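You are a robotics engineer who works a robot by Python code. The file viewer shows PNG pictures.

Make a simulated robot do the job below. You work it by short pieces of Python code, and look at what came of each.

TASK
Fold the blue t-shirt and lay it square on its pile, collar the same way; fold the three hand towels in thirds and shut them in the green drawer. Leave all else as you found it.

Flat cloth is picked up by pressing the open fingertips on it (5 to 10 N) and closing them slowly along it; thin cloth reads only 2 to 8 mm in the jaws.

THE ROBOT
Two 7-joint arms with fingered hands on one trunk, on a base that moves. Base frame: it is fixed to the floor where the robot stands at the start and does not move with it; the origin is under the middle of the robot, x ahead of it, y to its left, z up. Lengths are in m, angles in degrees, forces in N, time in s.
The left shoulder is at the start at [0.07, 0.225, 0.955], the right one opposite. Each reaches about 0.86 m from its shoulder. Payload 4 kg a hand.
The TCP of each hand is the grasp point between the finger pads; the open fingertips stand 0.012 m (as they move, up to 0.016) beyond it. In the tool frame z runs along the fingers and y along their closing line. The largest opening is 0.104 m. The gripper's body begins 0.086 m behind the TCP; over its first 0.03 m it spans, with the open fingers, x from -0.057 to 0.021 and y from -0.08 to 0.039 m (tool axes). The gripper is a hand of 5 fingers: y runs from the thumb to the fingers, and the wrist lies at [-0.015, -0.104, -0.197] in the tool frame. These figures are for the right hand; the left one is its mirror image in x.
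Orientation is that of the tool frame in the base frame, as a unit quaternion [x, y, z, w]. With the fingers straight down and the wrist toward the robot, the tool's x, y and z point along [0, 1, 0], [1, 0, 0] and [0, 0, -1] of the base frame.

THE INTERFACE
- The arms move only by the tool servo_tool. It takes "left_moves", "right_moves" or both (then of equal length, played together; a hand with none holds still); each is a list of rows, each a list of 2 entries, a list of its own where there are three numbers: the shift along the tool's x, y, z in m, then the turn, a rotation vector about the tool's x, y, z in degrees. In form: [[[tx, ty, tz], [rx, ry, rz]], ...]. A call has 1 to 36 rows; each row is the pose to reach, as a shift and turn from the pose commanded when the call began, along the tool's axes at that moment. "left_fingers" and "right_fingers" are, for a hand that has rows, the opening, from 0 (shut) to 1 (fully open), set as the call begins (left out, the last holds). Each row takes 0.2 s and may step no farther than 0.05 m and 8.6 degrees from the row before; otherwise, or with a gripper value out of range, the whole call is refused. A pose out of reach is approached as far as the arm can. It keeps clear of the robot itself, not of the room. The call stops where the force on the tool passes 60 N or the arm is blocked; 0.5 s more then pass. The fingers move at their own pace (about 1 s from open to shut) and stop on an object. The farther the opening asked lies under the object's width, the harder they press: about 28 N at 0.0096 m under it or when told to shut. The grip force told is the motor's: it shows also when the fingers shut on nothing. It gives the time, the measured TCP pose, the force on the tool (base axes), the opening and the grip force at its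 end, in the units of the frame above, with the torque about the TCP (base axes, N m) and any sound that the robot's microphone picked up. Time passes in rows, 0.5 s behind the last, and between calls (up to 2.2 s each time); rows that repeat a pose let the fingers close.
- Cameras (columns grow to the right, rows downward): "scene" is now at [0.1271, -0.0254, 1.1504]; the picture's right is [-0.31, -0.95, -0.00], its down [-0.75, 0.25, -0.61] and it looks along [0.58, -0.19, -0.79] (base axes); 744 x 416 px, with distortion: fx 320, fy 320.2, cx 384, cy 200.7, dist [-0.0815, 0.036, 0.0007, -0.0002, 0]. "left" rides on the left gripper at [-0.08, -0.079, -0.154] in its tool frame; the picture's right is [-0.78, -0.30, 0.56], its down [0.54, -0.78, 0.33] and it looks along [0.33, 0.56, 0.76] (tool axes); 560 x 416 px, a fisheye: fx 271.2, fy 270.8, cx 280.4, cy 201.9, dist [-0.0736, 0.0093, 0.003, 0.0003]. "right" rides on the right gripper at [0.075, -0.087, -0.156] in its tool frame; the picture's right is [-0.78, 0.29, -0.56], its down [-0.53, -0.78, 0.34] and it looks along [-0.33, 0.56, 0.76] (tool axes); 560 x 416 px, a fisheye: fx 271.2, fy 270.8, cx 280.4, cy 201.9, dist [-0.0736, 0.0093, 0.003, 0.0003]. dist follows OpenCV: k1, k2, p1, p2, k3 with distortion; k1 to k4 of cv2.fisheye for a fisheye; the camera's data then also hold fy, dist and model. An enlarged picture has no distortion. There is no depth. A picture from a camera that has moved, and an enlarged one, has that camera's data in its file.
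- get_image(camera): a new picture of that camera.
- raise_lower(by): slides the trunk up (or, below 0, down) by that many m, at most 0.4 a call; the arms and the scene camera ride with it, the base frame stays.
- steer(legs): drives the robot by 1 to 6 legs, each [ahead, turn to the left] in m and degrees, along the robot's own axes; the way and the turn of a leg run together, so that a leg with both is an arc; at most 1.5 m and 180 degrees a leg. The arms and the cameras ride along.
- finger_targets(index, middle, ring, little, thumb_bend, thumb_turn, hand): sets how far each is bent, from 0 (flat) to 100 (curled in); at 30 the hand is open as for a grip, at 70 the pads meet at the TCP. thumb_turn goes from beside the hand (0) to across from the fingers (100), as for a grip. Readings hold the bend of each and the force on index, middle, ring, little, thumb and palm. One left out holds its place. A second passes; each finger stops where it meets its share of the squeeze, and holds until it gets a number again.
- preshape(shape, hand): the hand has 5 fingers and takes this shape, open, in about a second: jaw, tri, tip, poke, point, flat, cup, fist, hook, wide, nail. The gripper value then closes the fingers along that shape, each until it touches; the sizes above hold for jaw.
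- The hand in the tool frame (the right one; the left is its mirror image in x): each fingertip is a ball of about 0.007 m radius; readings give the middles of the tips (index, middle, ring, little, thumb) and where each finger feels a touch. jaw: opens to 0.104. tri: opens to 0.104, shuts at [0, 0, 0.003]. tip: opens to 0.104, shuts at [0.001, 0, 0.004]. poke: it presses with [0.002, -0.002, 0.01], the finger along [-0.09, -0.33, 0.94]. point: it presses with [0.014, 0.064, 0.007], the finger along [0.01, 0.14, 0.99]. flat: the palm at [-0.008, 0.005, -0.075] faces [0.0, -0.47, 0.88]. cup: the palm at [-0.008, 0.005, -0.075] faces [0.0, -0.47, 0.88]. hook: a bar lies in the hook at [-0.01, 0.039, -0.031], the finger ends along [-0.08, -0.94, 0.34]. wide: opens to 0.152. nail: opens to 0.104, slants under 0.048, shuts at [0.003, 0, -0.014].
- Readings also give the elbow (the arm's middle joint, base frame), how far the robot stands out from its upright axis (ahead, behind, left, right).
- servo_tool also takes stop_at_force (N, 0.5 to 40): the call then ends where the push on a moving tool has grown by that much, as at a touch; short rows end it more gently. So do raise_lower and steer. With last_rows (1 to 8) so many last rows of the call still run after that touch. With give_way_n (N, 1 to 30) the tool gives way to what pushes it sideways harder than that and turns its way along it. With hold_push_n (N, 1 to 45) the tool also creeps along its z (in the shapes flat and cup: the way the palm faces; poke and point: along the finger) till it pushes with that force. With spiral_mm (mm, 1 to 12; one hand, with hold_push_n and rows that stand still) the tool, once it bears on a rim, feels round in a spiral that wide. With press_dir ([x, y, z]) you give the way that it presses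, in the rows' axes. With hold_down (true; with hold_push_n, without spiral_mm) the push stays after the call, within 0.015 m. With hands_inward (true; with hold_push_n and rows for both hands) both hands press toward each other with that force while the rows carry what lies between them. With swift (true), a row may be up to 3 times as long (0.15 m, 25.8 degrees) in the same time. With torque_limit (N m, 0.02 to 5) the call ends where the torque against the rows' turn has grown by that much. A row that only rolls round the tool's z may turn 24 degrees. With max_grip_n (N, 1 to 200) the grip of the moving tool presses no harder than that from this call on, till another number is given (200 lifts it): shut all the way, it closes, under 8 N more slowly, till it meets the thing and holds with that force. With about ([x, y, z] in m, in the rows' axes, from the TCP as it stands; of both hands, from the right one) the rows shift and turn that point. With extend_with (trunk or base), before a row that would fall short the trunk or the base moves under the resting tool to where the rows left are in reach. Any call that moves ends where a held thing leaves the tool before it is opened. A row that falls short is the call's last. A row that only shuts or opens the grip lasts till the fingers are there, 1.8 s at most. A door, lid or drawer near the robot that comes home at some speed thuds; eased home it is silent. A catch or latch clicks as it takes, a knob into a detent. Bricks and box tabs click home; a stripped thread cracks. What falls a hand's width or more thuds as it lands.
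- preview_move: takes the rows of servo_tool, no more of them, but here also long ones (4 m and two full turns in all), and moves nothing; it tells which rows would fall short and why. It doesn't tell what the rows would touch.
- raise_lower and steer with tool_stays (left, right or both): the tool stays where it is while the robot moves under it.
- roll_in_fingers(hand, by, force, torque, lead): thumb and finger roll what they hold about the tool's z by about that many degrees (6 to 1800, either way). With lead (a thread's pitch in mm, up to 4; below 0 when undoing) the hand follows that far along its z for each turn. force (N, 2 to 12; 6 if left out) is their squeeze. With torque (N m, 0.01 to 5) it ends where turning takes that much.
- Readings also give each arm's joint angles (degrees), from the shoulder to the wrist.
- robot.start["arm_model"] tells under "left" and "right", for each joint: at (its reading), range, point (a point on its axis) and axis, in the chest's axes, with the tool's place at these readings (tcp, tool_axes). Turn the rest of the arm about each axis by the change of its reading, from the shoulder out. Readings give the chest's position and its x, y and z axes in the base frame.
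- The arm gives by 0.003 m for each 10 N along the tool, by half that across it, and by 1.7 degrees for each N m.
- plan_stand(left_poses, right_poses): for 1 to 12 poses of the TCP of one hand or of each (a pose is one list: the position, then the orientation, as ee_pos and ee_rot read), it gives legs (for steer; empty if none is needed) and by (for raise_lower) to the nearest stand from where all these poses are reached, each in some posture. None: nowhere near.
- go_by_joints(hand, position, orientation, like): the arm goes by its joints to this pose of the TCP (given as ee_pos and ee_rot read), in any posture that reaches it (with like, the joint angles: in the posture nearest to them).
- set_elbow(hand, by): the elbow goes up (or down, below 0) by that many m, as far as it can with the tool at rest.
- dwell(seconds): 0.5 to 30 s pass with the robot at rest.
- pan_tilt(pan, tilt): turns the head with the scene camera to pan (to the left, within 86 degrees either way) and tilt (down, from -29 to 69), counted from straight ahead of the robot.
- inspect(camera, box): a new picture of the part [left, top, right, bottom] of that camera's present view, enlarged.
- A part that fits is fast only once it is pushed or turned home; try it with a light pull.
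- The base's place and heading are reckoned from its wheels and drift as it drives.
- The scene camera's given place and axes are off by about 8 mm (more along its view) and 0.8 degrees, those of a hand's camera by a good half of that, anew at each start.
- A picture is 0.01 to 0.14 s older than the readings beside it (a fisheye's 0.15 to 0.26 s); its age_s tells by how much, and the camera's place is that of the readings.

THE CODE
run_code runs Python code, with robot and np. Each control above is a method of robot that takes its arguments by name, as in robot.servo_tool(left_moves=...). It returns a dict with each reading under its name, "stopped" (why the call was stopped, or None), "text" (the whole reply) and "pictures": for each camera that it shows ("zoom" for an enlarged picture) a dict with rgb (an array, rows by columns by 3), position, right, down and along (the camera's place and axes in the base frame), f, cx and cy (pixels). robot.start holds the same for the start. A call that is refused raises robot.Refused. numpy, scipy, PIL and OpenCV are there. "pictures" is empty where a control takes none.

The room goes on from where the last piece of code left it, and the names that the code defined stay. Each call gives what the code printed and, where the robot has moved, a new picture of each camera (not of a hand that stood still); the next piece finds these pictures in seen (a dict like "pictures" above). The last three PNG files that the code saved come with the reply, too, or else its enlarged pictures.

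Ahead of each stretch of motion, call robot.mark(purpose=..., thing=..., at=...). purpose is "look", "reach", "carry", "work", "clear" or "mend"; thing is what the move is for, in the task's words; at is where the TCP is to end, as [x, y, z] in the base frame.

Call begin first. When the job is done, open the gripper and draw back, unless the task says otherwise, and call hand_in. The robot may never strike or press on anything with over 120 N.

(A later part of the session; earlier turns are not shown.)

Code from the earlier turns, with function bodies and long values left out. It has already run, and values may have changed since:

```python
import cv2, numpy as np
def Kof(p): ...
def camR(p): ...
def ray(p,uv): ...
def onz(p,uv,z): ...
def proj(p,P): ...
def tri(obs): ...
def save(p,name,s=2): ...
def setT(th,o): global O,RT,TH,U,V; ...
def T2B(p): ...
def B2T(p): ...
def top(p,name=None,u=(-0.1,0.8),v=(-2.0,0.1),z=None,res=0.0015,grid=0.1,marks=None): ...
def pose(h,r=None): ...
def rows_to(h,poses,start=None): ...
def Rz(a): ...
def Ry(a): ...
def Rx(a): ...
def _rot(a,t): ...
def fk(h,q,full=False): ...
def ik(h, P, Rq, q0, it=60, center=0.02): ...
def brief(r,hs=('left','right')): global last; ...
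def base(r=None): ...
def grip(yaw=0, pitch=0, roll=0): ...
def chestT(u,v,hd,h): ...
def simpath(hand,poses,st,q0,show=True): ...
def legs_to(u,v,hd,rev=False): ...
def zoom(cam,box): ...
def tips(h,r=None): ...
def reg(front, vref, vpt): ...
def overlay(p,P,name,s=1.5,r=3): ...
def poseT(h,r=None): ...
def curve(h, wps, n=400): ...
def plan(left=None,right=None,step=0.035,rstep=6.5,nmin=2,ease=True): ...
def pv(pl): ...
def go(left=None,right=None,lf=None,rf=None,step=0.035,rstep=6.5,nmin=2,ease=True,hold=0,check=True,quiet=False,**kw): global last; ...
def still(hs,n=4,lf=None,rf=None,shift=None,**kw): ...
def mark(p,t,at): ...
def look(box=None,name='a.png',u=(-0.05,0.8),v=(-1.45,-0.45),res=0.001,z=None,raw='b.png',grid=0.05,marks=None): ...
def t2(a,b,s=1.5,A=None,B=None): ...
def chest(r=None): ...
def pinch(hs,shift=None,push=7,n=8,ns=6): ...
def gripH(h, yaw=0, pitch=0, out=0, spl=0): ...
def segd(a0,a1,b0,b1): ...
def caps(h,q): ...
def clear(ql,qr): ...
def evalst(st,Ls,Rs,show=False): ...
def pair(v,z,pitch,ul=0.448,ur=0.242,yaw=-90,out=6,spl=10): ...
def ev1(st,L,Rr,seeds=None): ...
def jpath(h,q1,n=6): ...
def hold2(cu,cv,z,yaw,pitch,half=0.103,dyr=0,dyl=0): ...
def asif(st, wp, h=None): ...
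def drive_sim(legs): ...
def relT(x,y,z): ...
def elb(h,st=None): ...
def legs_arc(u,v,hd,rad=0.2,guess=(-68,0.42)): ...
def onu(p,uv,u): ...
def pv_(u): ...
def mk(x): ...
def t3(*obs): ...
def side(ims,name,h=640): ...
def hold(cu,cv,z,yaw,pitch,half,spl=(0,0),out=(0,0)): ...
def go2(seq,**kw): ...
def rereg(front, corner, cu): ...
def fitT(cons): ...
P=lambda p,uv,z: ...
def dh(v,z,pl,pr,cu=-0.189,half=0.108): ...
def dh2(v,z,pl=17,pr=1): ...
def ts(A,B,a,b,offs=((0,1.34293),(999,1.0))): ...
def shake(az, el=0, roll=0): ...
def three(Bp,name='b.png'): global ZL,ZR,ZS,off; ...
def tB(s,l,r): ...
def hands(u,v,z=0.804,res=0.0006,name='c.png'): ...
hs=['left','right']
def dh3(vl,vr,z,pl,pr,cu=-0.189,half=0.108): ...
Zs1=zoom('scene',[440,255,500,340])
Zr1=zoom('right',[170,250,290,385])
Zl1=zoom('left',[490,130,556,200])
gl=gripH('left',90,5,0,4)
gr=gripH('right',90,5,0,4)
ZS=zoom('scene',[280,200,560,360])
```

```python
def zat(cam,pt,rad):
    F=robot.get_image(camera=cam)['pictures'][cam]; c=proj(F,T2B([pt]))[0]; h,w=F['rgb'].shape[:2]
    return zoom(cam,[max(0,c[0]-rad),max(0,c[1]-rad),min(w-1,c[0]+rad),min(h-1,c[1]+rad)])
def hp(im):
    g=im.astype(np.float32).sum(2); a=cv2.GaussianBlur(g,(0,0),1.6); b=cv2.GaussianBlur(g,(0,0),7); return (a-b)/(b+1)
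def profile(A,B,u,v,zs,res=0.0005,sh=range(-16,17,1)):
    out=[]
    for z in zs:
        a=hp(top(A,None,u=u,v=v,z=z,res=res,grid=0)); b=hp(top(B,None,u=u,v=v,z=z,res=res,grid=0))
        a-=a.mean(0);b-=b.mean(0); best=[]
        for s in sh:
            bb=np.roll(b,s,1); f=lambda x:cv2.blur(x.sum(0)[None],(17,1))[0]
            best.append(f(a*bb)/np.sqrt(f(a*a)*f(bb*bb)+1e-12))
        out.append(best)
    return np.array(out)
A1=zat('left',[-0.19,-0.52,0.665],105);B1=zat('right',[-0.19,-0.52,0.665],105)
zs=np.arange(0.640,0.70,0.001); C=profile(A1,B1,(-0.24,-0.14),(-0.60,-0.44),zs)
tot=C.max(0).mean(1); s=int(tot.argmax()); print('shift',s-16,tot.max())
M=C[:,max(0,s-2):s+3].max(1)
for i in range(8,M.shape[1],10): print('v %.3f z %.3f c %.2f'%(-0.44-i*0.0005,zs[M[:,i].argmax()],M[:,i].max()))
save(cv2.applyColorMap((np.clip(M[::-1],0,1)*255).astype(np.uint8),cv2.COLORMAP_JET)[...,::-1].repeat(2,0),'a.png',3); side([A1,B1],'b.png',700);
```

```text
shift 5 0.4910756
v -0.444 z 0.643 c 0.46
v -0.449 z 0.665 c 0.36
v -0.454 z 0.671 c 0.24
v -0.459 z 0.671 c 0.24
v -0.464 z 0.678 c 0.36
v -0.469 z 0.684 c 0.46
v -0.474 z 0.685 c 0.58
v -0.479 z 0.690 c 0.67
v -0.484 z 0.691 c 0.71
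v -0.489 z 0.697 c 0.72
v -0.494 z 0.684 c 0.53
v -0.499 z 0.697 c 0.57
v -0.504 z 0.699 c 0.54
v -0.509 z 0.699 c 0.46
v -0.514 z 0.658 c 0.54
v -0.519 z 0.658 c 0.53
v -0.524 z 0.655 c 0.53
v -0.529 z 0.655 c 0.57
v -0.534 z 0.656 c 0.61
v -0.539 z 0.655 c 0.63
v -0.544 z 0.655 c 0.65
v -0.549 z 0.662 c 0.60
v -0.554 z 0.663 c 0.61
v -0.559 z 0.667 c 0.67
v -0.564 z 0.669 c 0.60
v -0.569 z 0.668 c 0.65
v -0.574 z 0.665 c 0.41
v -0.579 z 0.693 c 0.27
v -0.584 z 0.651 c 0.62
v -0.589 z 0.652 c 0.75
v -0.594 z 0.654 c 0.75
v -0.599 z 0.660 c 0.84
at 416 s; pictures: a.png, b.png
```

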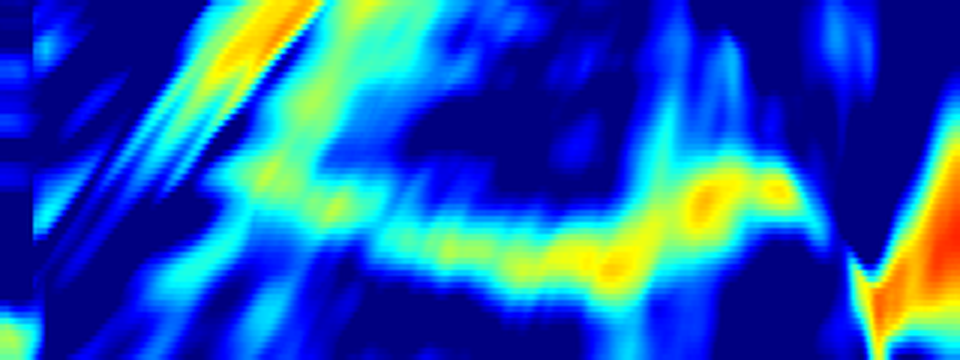

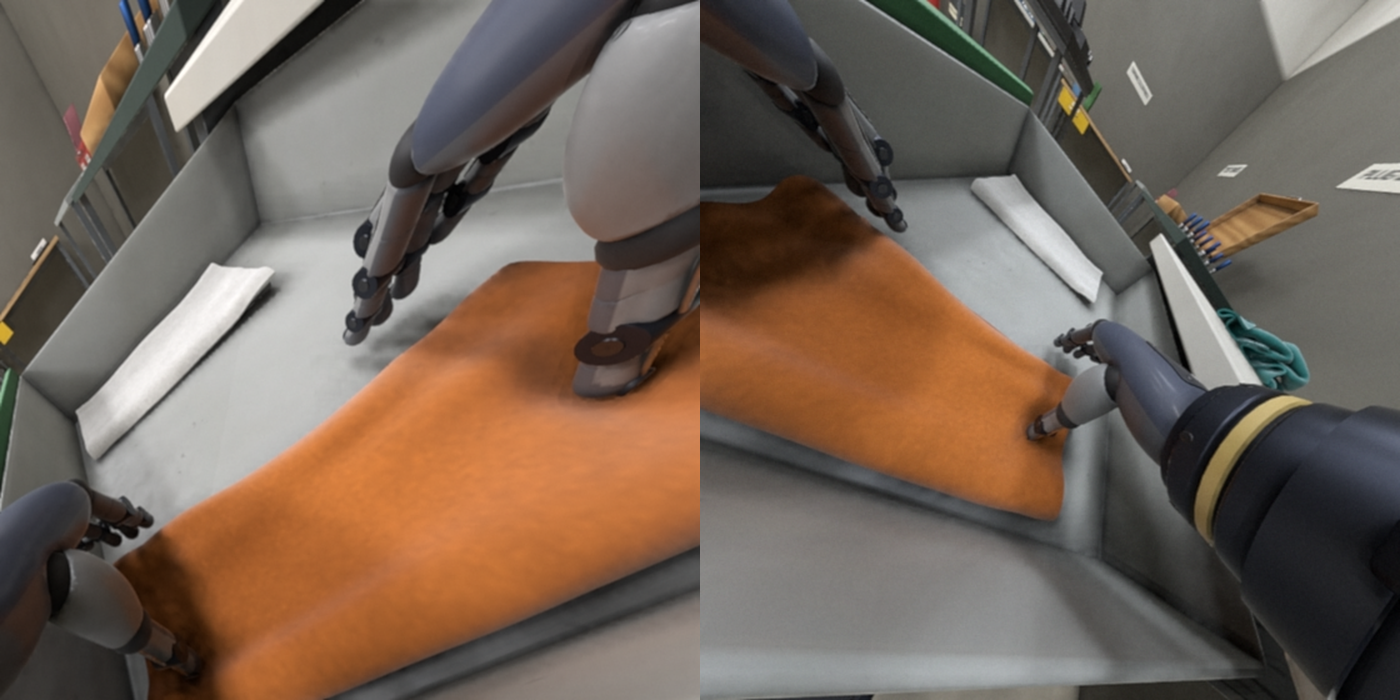

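```python
mark('mend','orange hand towel',poseT('left')[0]+[0,0.07,0])
last=still(hs,n=7,shift={'left':[0,0.068,0],'right':[0,0.066,0]},hold_push_n=5)
pL=poseT('left')[0];pR=poseT('right')[0]
gl=gripH('left',90,3,0,4); gr=gripH('right',90,3,0,4)
go([(pL+[0,-0.004,0.025],gl),([-0.298,-0.47,0.705],gl),([-0.298,-0.497,0.70],gl)],[(pR+[0,-0.004,0.028],gr),([-0.081,-0.465,0.705],gr),([-0.081,-0.497,0.70],gr)],step=0.02)
hands((-0.4,0.05),(-0.65,-0.3),z=0.660)
```

```text
t=418.3 stopped=None
left T=[-0.2983 -0.4214  0.6651] F=[3.3 0.1 3.2] w=0.0926 g=0.0 ff=[0.0, 0.0, 0.1, 0.0, 0.0, 0.0] q=[42, 25, -97, 93, -3, -64, 92]
right T=[-0.08   -0.4027  0.6636] F=[-0.9 -2.4  2.6] w=0.0930 g=0.2 ff=[0.0, 0.0, 0.0, 0.0, 0.0, 0.0] q=[40, 43, -93, 98, -4, -55, 93]
  | left joints allow a turn about the tool's z of: [350.0, -120.0] | right joints allow a turn about the tool's z of: [170.0, -340.0]
t=420.7 stopped=None
left T=[-0.298  -0.4967  0.6993] F=[ 1.6 -0.9  1.1] w=0.0967 g=0.0 ff=[0.0, 0.1, 0.0, 0.0, 0.0, 0.0] q=[40, 30, -100, 110, -6, -76, 94]
right T=[-0.081  -0.4967  0.698 ] F=[ 0.8 -0.4 -1.8] w=0.0990 g=0.1 ff=[0.0, 0.0, 0.1, 0.0, 0.0, 0.0] q=[34, 50, -94, 117, -11, -67, 96]
  | left joints allow a turn about the tool's z of: [90.0, -70.0] | right joints allow a turn about the tool's z of: [100.0, -90.0]
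at 421 s; pictures: scene, right, left, c.png
```

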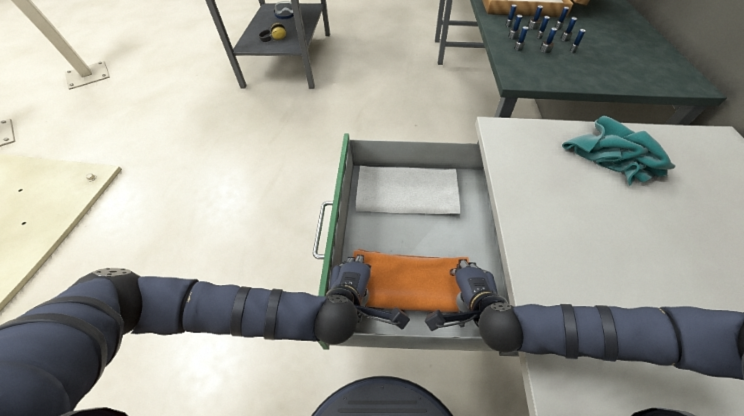

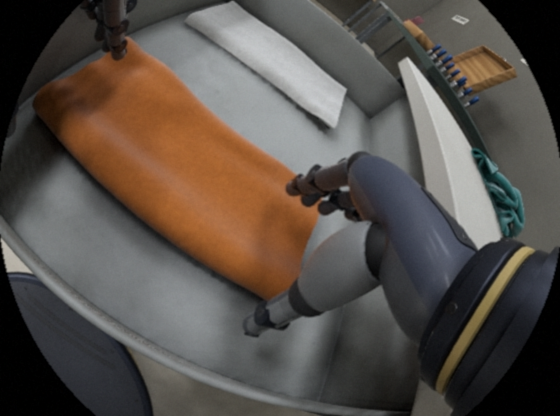

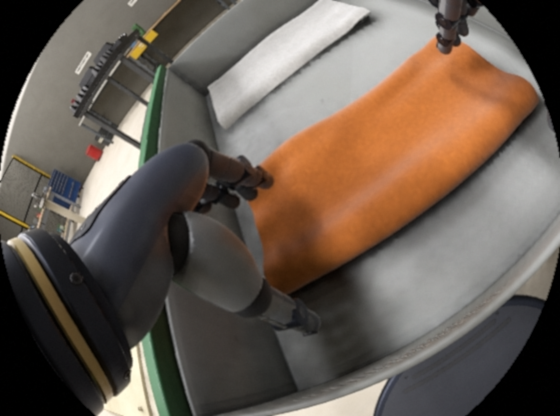

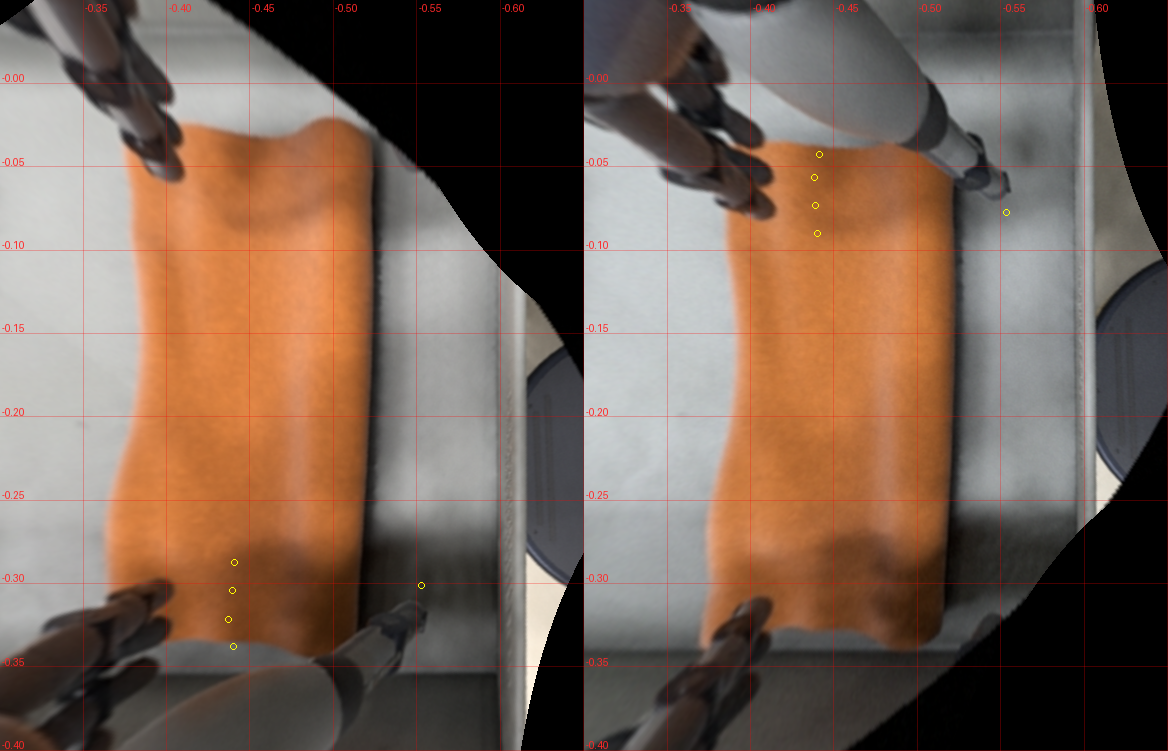

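```python
mark('mend','orange hand towel',[-0.296,-0.498,0.66])
go([([-0.296,-0.498,0.672],gl)],[([-0.081,-0.505,0.672],gr)],lf=0.5,rf=0.5,step=0.008,quiet=True)
last=still(hs,n=7,hold_push_n=7)
last=pinch(hs,shift={'left':[0,0.022,0],'right':[0,0.022,0]})
ZL=zoom('left',[200,150,420,330]); ZR=zoom('right',[140,150,360,330]); side([ZL,ZR],'b.png',600);
```

```text
t=424.0 stopped=None
left T=[-0.2964 -0.4977  0.6599] F=[-1.  -2.5  2.7] w=0.0521 g=0.1 ff=[0.0, 0.0, 0.1, 0.0, 0.1, 0.0] q=[37, 28, -100, 102, -8, -72, 96]
right T=[-0.0807 -0.504   0.6594] F=[-1.2 -0.8  4.9] w=0.0515 g=0.1 ff=[0.0, 0.0, 0.1, 0.0, 0.0, 0.0] q=[32, 47, -96, 110, -14, -63, 99]
  | left joints allow a turn about the tool's z of: [350.0, -100.0] | right joints allow a turn about the tool's z of: [110.0, -330.0]
t=426.1 stopped=None
left T=[-0.2953 -0.4743  0.6607] F=[ 1.1 -1.   9.6] w=0.0026 g=0.0 ff=[0.0, 0.0, 0.1, 0.0, 0.0, 0.1] q=[38, 27, -98, 99, -6, -69, 94]
right T=[-0.0824 -0.4811  0.6607] F=[-1.7  0.3  7.4] w=0.0119 g=1.0 ff=[0.0, 0.0, 0.1, 0.0, 0.1, 0.0] q=[33, 46, -94, 107, -12, -61, 97]
  | left joints allow a turn about the tool's z of: [350.0, -110.0] | right joints allow a turn about the tool's z of: [120.0, -330.0]
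at 427 s; pictures: scene, right, left, b.png
```

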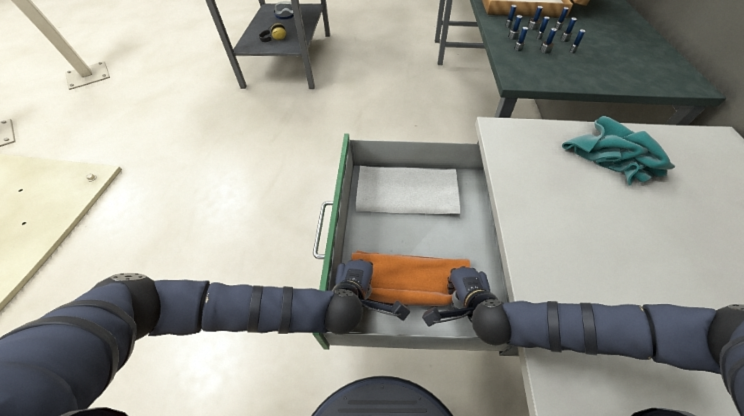

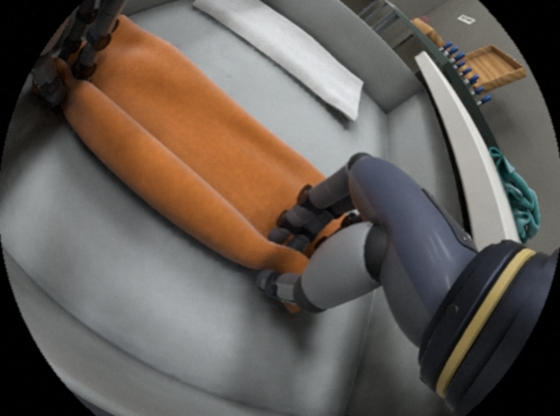

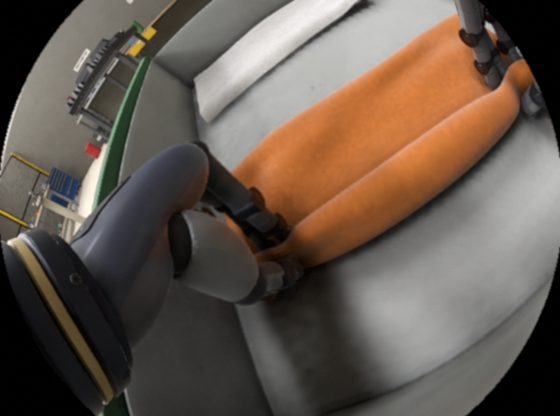

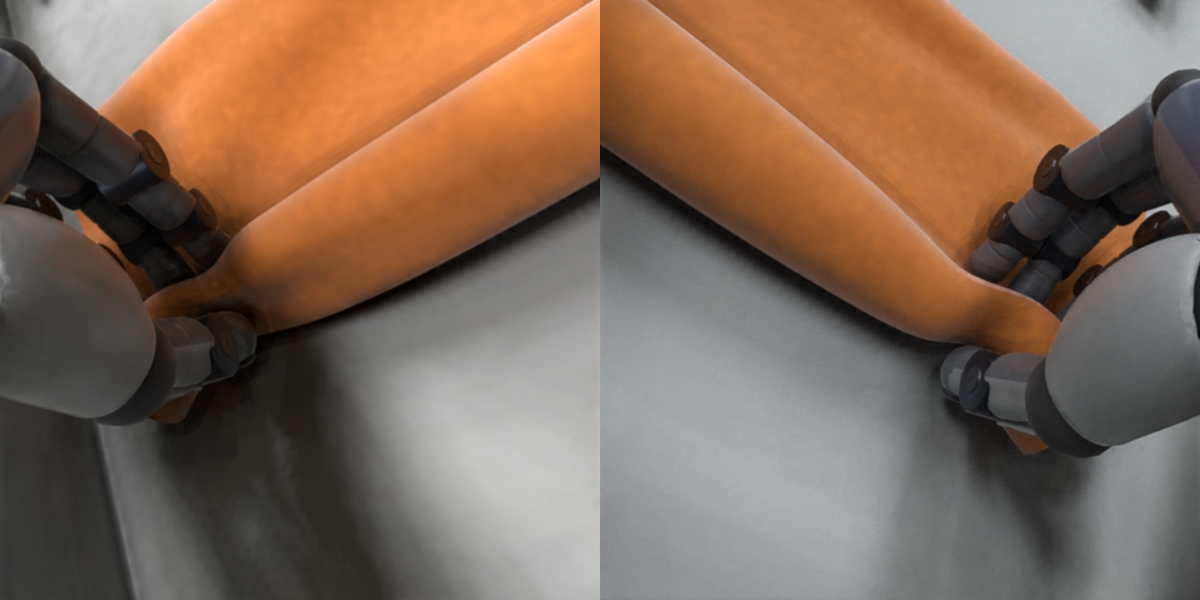

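```python
def dh4(v,z,p,dv=0,cu=-0.189,half=0.108): return (([cu-half,v+dv,z],gripH('left',90,p,0,4)),([cu+half,v-dv,z],gripH('right',90,p,0,4)))
mark('mend','orange hand towel',[-0.297,-0.37,0.83])
go2([dh4(-0.468,0.70,3,0.002),dh4(-0.43,0.765,3),dh4(-0.375,0.83,3)],lf=0,rf=0,max_grip_n=28,step=0.02)
S=robot.get_image(camera='scene')['pictures']['scene']
ZS=zoom('scene',[300,190,520,320]); save(ZS,'a.png',1.7)
ZL=zat('left',[-0.25,-0.375,0.72],100); ZR=zat('right',[-0.13,-0.375,0.72],100); side([ZL,ZR],'b.png',700);
```

```text
t=429.5 stopped=None
left T=[-0.2974 -0.3748  0.8252] F=[ 2.1 -0.6 -1.1] w=0.0000 g=27.9 ff=[0.1, 0.1, 0.0, 0.1, 0.0, 0.0] q=[56, 29, -86, 109, 19, -78, 79]
right T=[-0.0812 -0.3748  0.8247] F=[-3.5 -0.9 -1.4] w=0.0000 g=27.9 ff=[0.1, 0.1, 0.1, 0.0, 0.1, 0.0] q=[55, 51, -86, 118, 21, -68, 78]
  | left joints allow a turn about the tool's z of: [60.0, -110.0] | right joints allow a turn about the tool's z of: [110.0, -50.0]
at 431 s; pictures: scene, right, left, a.png, b.png
```

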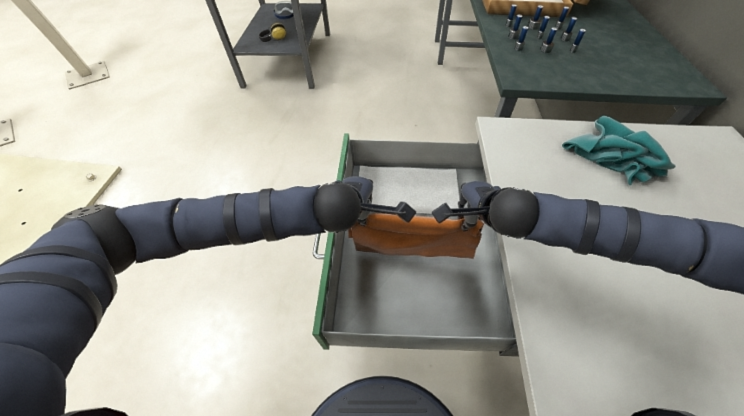

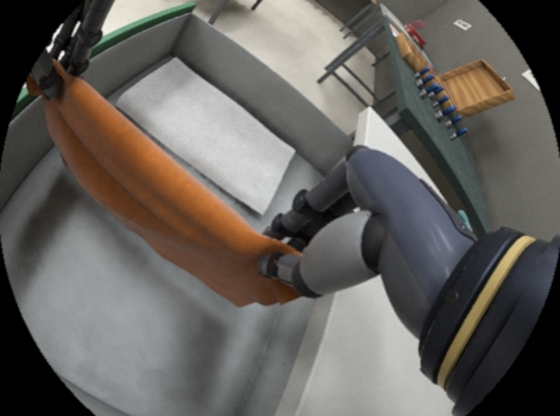

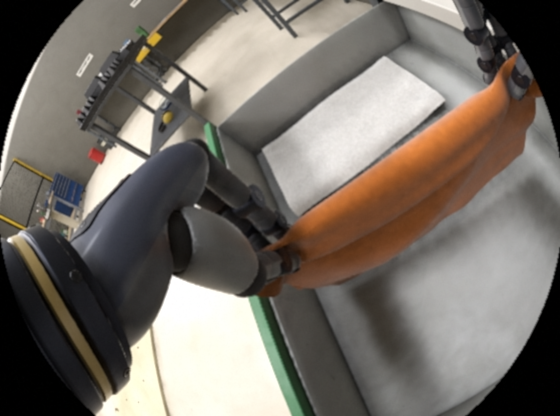

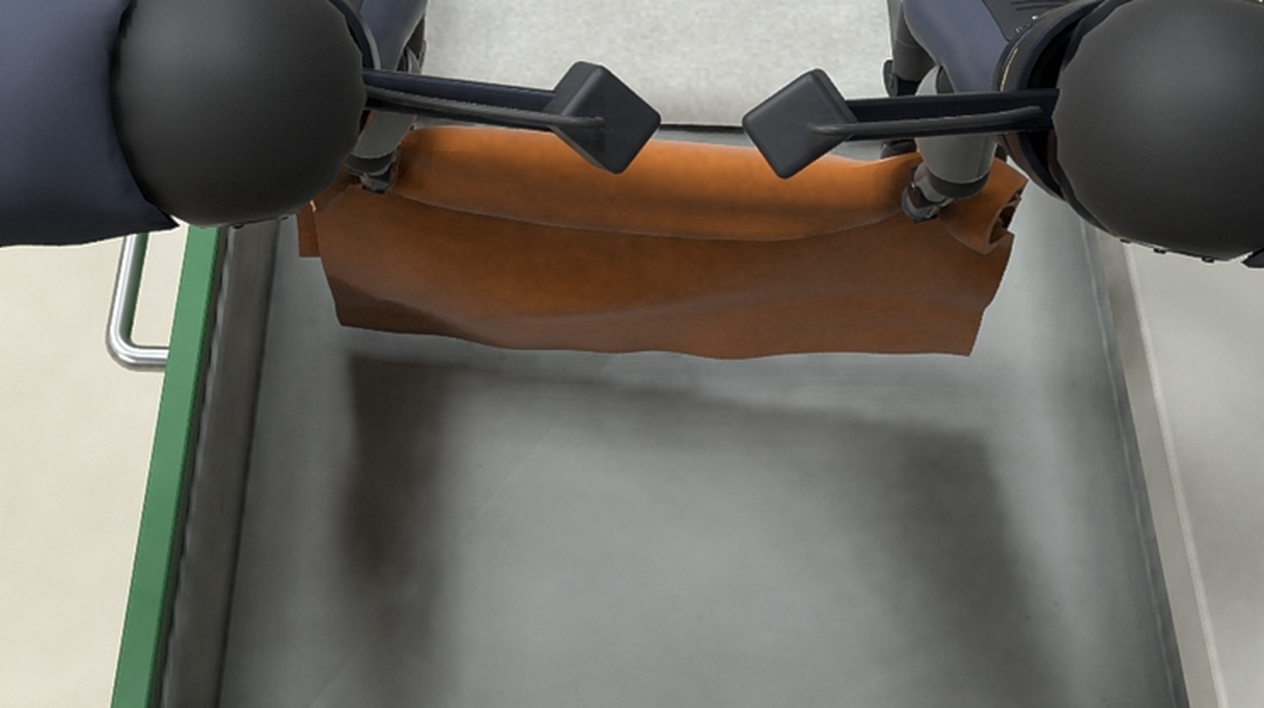

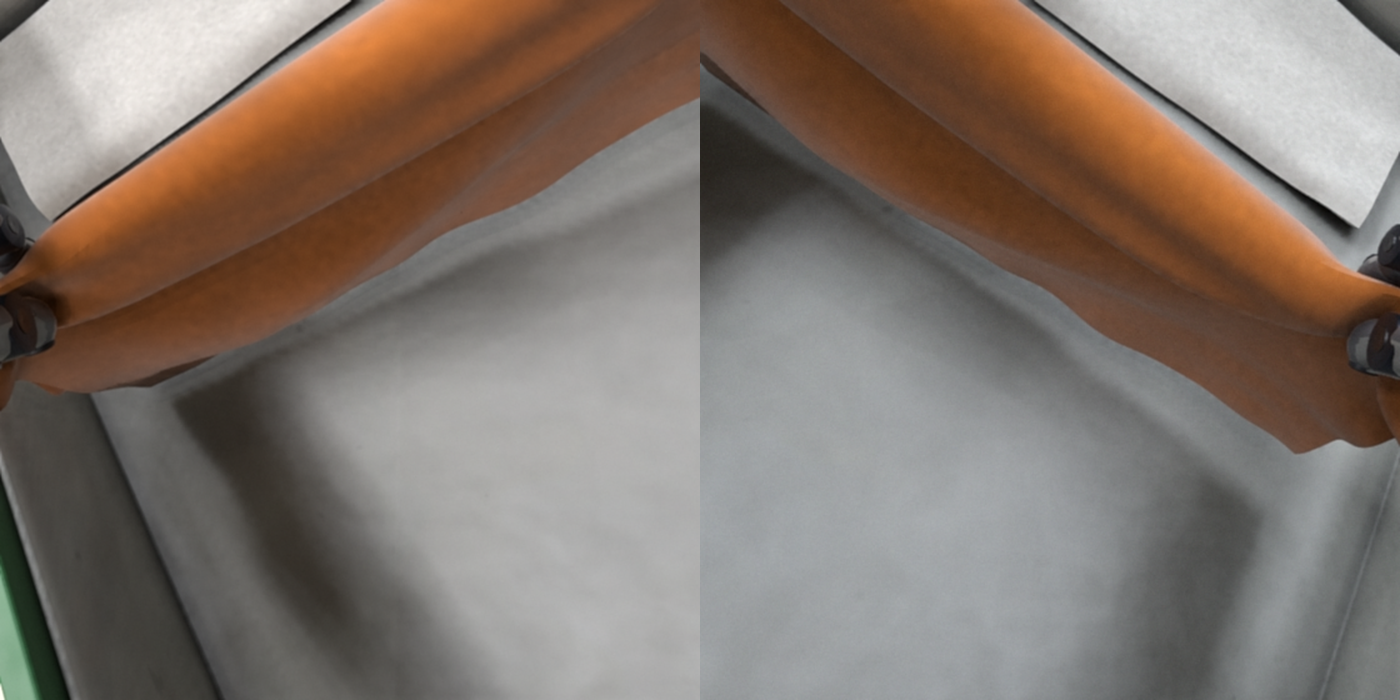

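```python
for nm,p in [('O left',(342,325)),('O right',(970,355)),('loop left',(300,257))]:
    print(nm,[B2T(P(ZS,np.array(p)/1.7,z)).round(3) for z in (0.68,0.70,0.72,0.75)])
print('O right',t3((ZS,(970,355),1.7),(ZR,(1297-700,453),1.25)))
Za=zoom('scene',[335,205,385,262]);Zb=zoom('scene',[445,205,500,265]); side([Za,Zb],'a.png',520)
Zc=zoom('right',[0,40,130,190]);Zd=zoom('left',[450,30,559,170]); side([Zc,Zd],'b.png',760);
```

```text
O left [array([-0.324, -0.381,  0.68 ]), array([-0.322, -0.391,  0.7  ]), array([-0.32 , -0.402,  0.72 ]), array([-0.316, -0.417,  0.75 ])]
O right [array([-0.033, -0.385,  0.68 ]), array([-0.039, -0.395,  0.7  ]), array([-0.044, -0.405,  0.72 ]), array([-0.053, -0.42 ,  0.75 ])]
loop left [array([-0.348, -0.346,  0.68 ]), array([-0.345, -0.357,  0.7  ]), array([-0.342, -0.368,  0.72 ]), array([-0.337, -0.385,  0.75 ])]
O right (array([-0.0408, -0.3987,  0.707 ]), [0.0002, 0.0002])
at 431 s; pictures: a.png, b.png
```

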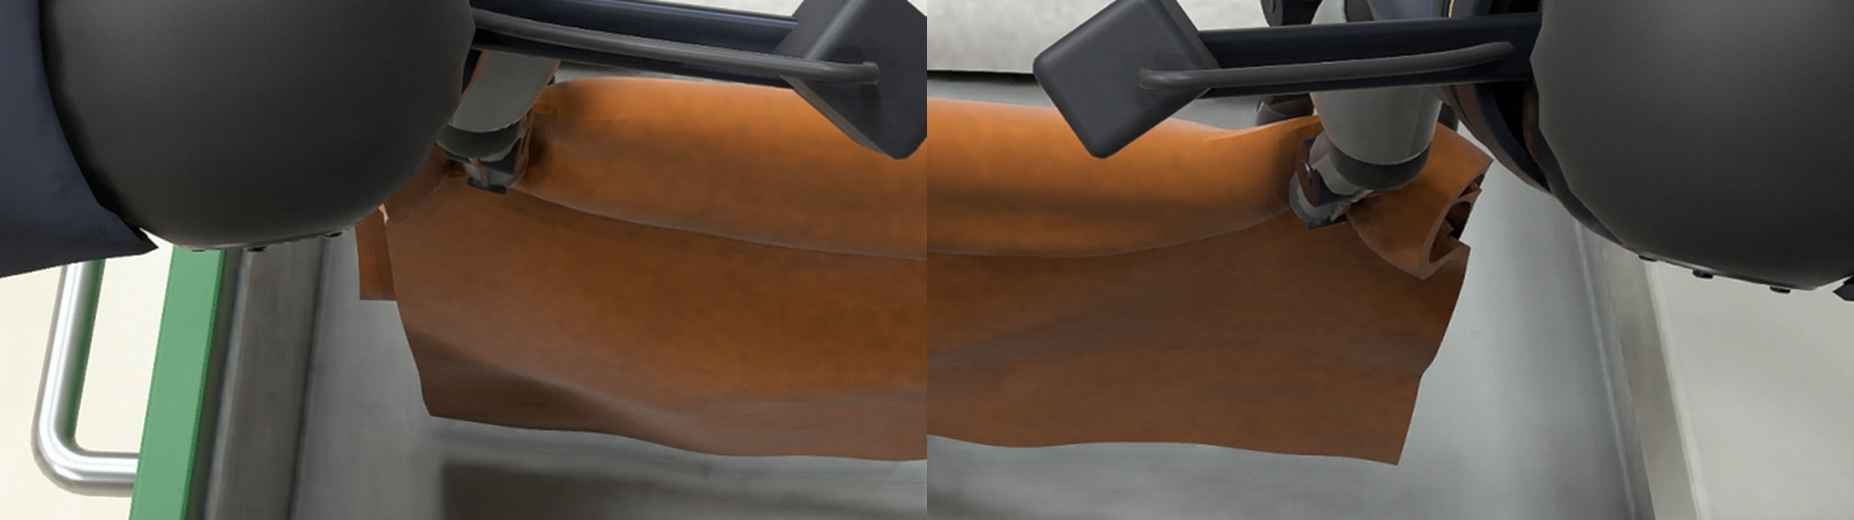

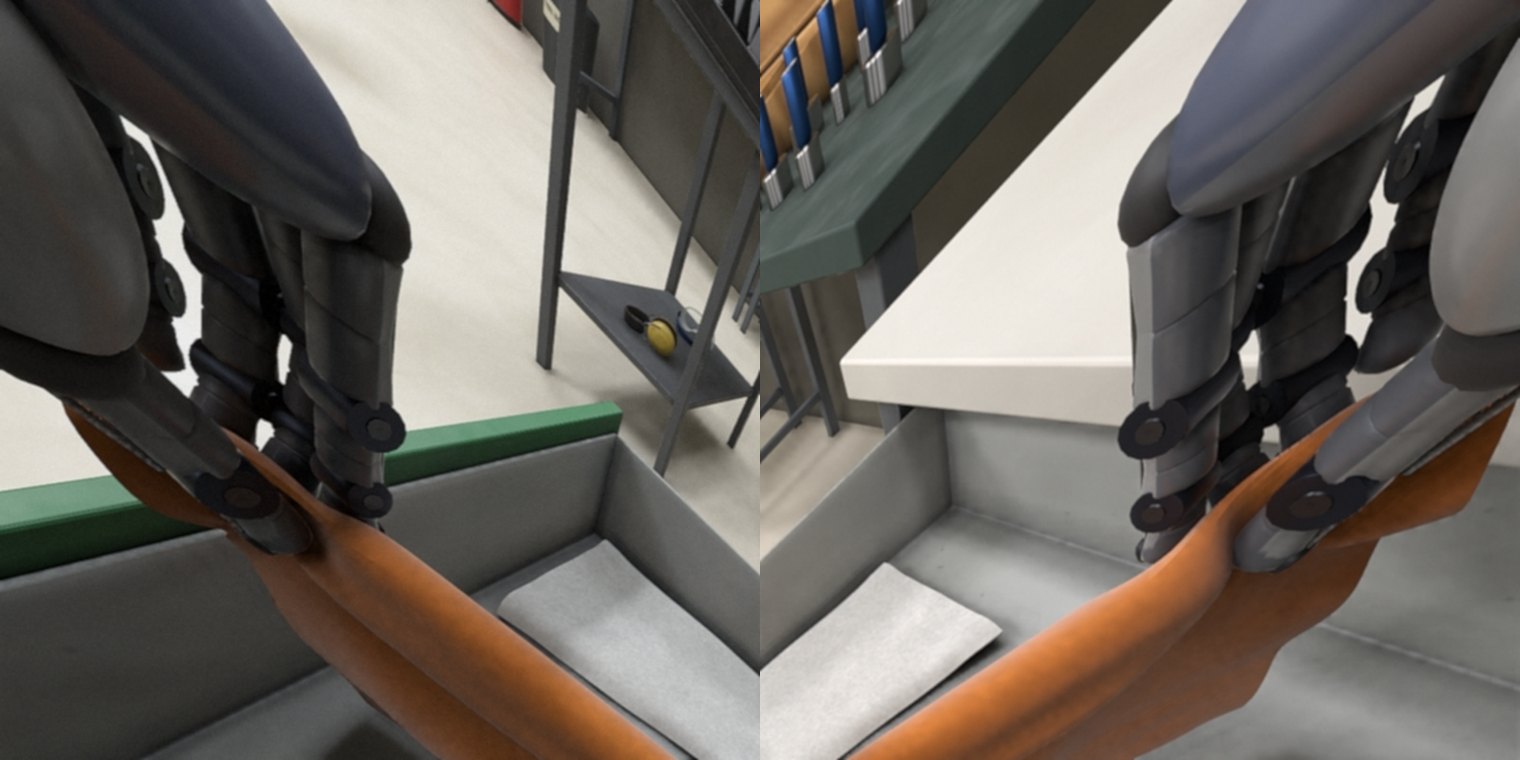

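```python
mark('mend','orange hand towel',[-0.297,-0.53,0.667])
go2([dh4(-0.378,0.775,2),dh4(-0.41,0.738,0),dh4(-0.46,0.698,-4),dh4(-0.503,0.675,-8),dh4(-0.528,0.668,-10)],step=0.018)
ZS=zoom('scene',[280,200,560,360]); save(ZS,'a.png',1.7)
hands((-0.4,0.05),(-0.65,-0.3),z=0.660)
```

```text
t=434.1 stopped=None
left T=[-0.2972 -0.5273  0.67  ] F=[2.8 1.1 2.9] w=0.0000 g=28.1 ff=[0.0, 0.0, 0.0, 0.0, 0.1, 0.0] q=[39, 29, -96, 106, 9, -72, 88]
right T=[-0.0805 -0.5268  0.6677] F=[-3.4 -0.4 -0.6] w=0.0000 g=28.3 ff=[0.0, 0.0, 0.0, 0.0, 0.0, 0.0] q=[35, 49, -94, 113, 5, -63, 89]
  | left joints allow a turn about the tool's z of: [70.0, -110.0] | right joints allow a turn about the tool's z of: [110.0, -70.0]
at 435 s; pictures: scene, right, left, a.png, c.png
```

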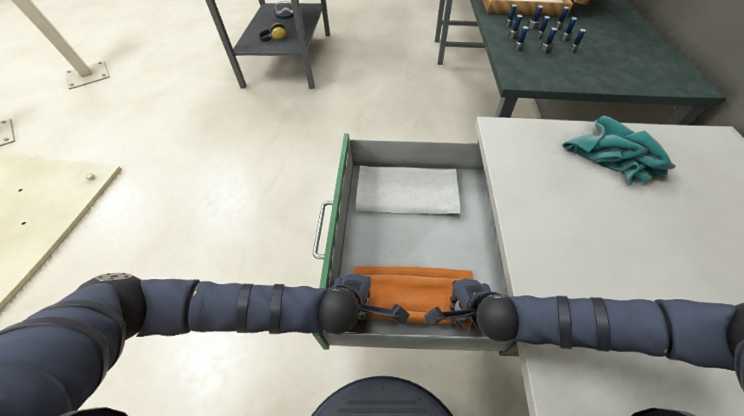

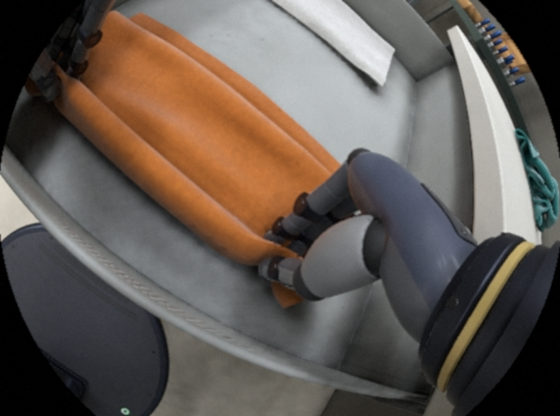

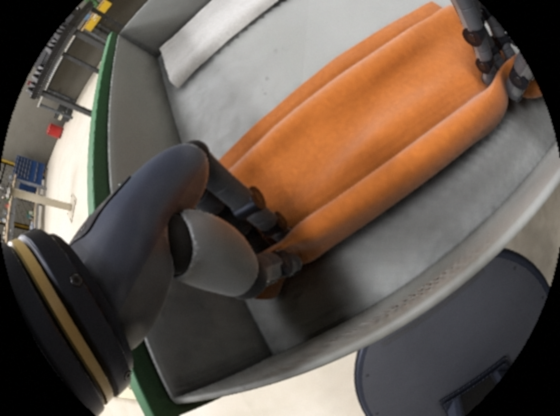

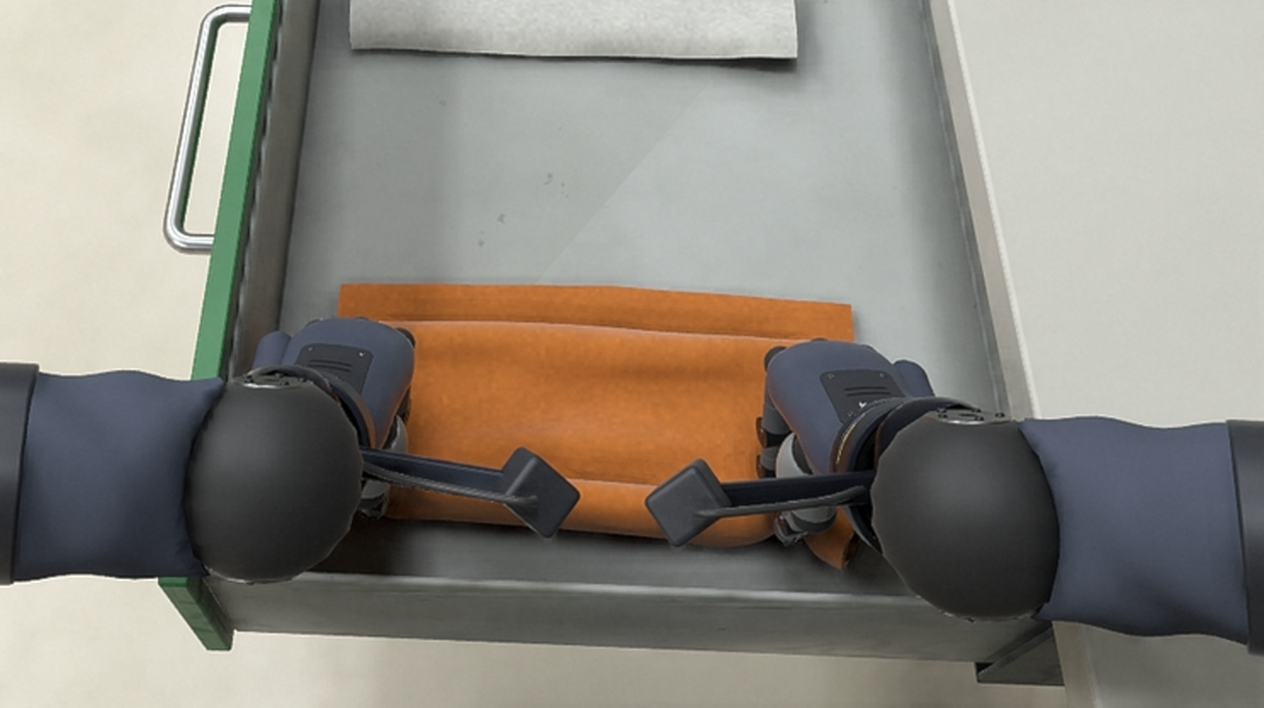

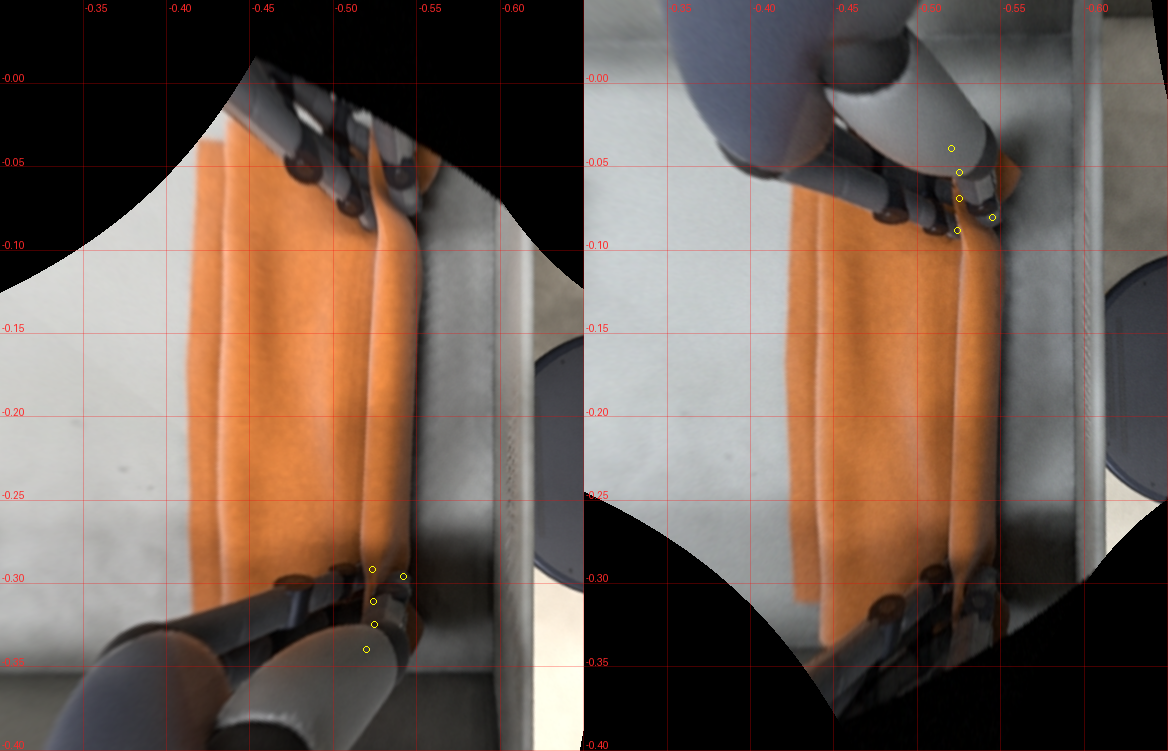

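```python
A1=zat('left',[-0.2,-0.47,0.665],75);B1=zat('right',[-0.19,-0.47,0.665],75)
def hp(im):
    g=im.astype(np.float32).sum(2); a=cv2.GaussianBlur(g,(0,0),1.4); b=cv2.GaussianBlur(g,(0,0),6); x=(a-b)/(b+1)
    x=x-cv2.blur(x,(1,31)); return np.clip(x,-0.01,0.01)
C=profile(A1,B1,(-0.25,-0.13),(-0.56,-0.40),zs)
tot=C.max(0).mean(1); s=int(tot.argmax()); print('shift',s-16,tot.max())
M=C[:,max(0,s-2):s+3].max(1)
print([('%.3f %.3f %.2f'%(-0.40-i*0.0005,zs[M[:,i].argmax()],M[:,i].max())) for i in range(8,M.shape[1],10)])
save(cv2.applyColorMap((np.clip(M[::-1],0,1)*255).astype(np.uint8),cv2.COLORMAP_JET)[...,::-1].repeat(2,0),'a.png',3); side([A1,B1],'b.png',700)
Zc=zoom('right',[60,0,200,100]);Zd=zoom('left',[380,0,500,100]); side([Zc,Zd],'c.png',760);
```

```text
shift -7 0.29858664
['-0.404 0.664 0.22', '-0.409 0.687 0.25', '-0.414 0.689 0.22', '-0.419 0.690 0.20', '-0.424 0.641 0.17', '-0.429 0.667 0.25', '-0.434 0.668 0.29', '-0.439 0.691 0.24', '-0.444 0.645 0.25', '-0.449 0.672 0.19', '-0.454 0.675 0.15', '-0.459 0.668 0.18', '-0.464 0.666 0.29', '-0.469 0.660 0.35', '-0.474 0.661 0.42', '-0.479 0.662 0.32', '-0.484 0.662 0.30', '-0.489 0.664 0.34', '-0.494 0.664 0.30', '-0.499 0.681 0.21', '-0.504 0.682 0.33', '-0.509 0.685 0.34', '-0.514 0.687 0.40', '-0.519 0.688 0.51', '-0.524 0.691 0.61', '-0.529 0.692 0.65', '-0.534 0.696 0.59', '-0.539 0.699 0.59', '-0.544 0.699 0.49', '-0.549 0.699 0.23', '-0.554 0.679 0.18', '-0.559 0.670 0.18']
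at 435 s; pictures: a.png, b.png, c.png
```

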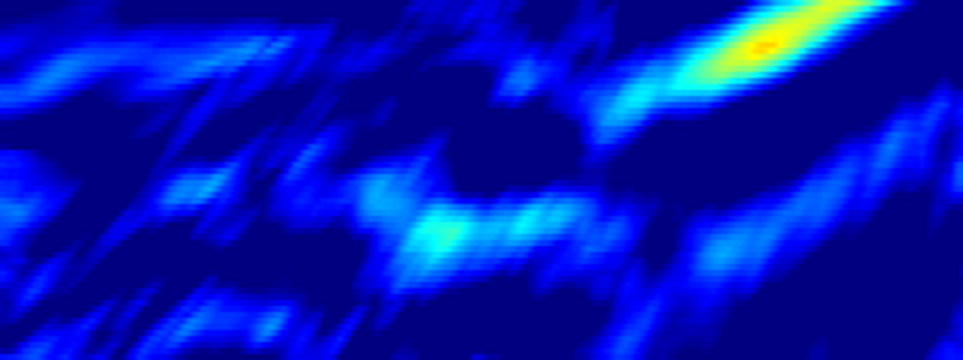

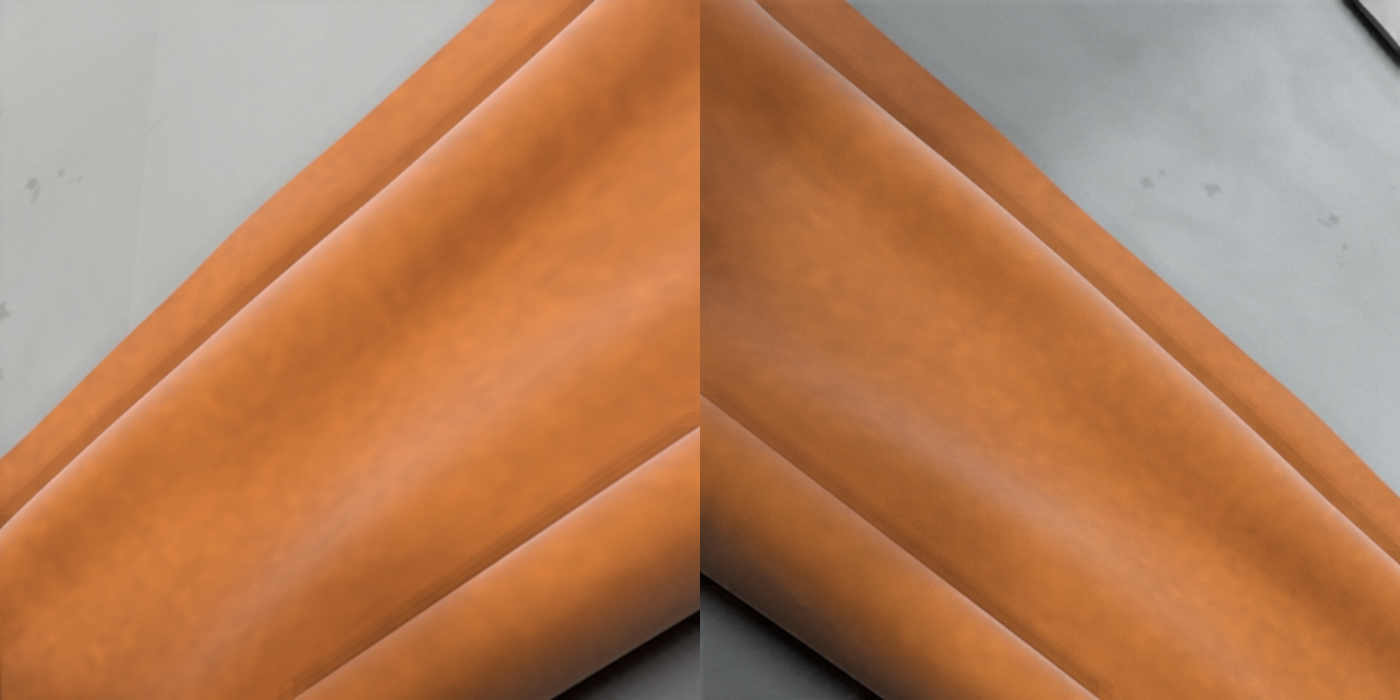

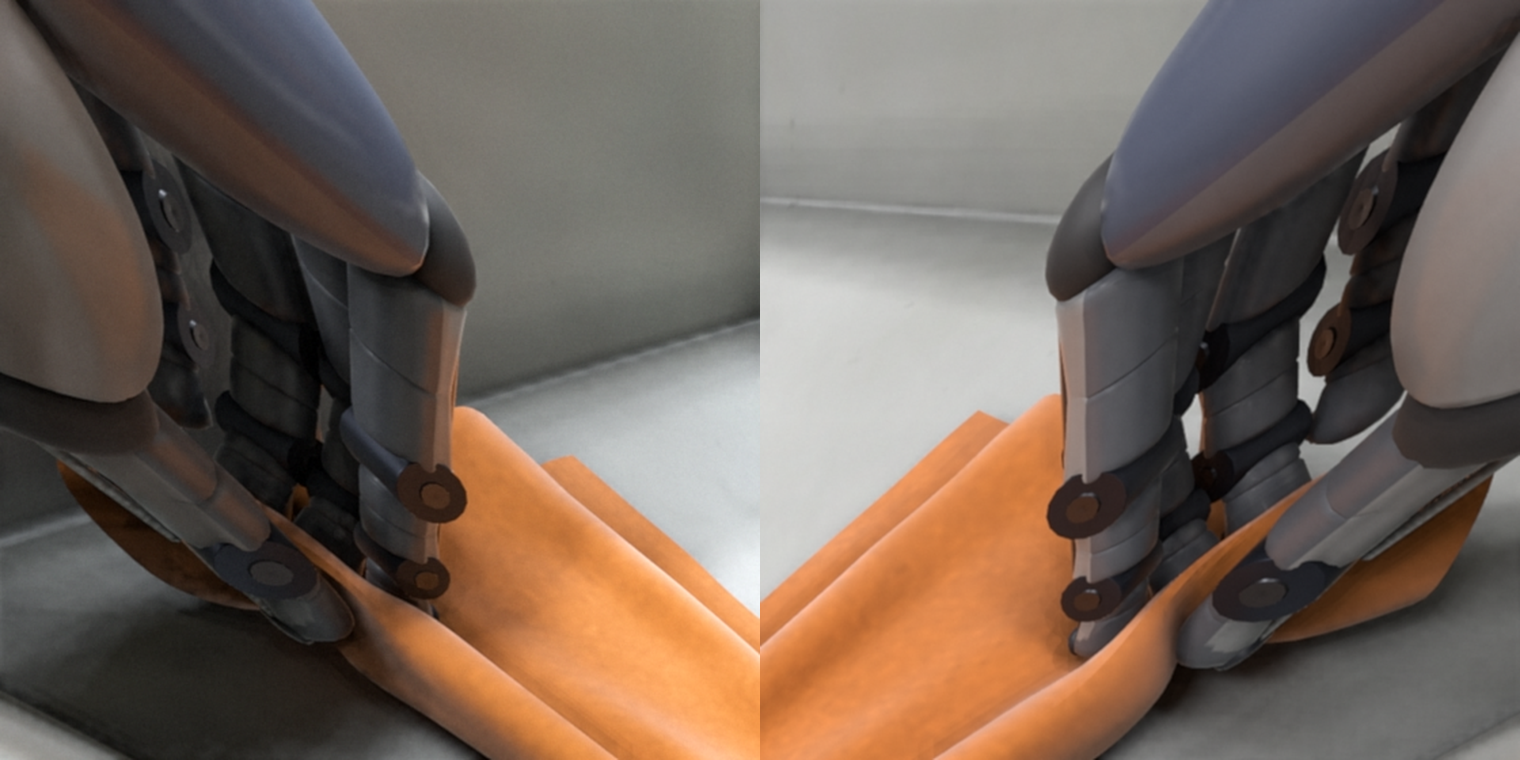

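```python
for nm,p,z in [('O left',(341,284),0.648),('O mid',(600,286),0.648),('O right',(851,305),0.648),('fold l',(415,321),0.662),('fold r',(790,340),0.662)]:
    print(nm,B2T(P(ZS,np.array(p)/1.7,z)).round(3))
print('O left',t3((ZS,(341,284),1.7),(Zc,(575,456),760/560)),'O right',t3((ZS,(851,305),1.7),(Zd,(979-760,411),760/560)))
```

```text
O left [-0.331 -0.409  0.648]
O mid [-0.178 -0.404  0.648]
O right [-0.032 -0.41   0.648]
fold l [-0.285 -0.436  0.662]
fold r [-0.073 -0.439  0.662]
O left (array([-0.3323, -0.4025,  0.6344]), [0.0004, 0.0004]) O right (array([-0.0341, -0.4179,  0.6601]), [0.0023, 0.0023])
at 435 s; pictures: none, as the robot has not moved
```

```python
def do(v,z,p,vr=None): return (([-0.300,v,z],gripH('left',90,p,-2,3)),([-0.069,v if vr is None else vr,z],gripH('right',90,p,-2,3)))
mark('mend','orange hand towel',[-0.30,-0.42,0.66])
go2([dh4(-0.526,0.675,-10),dh4(-0.52,0.705,-10),do(-0.48,0.718,-9)],lf=0.3,rf=0.3,step=0.012,quiet=True)
go2([do(-0.435,0.71,-7),do(-0.421,0.685,-6)],lf=0.04,rf=0.04,step=0.015)
ZS=zoom('scene',[280,200,560,360]); save(ZS,'a.png',1.7)
hands((-0.4,0.05),(-0.62,-0.32),z=0.648)
```

```text
t=438.6 stopped=None
left T=[-0.3002 -0.421   0.6852] F=[-0.4  0.2  1.1] w=0.0029 g=0.0 ff=[0.1, 0.0, 0.1, 0.0, 0.1, 0.1] q=[46, 25, -92, 94, 15, -68, 81]
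right T=[-0.0685 -0.4215  0.6846] F=[ 0.3 -1.  -1.5] w=0.0031 g=0.1 ff=[0.1, 0.0, 0.1, 0.0, 0.0, 0.0] q=[44, 45, -91, 103, 14, -59, 82]
  | left joints allow a turn about the tool's z of: [50.0, -120.0] | right joints allow a turn about the tool's z of: [130.0, -50.0]
at 439 s; pictures: scene, right, left, a.png, c.png
```

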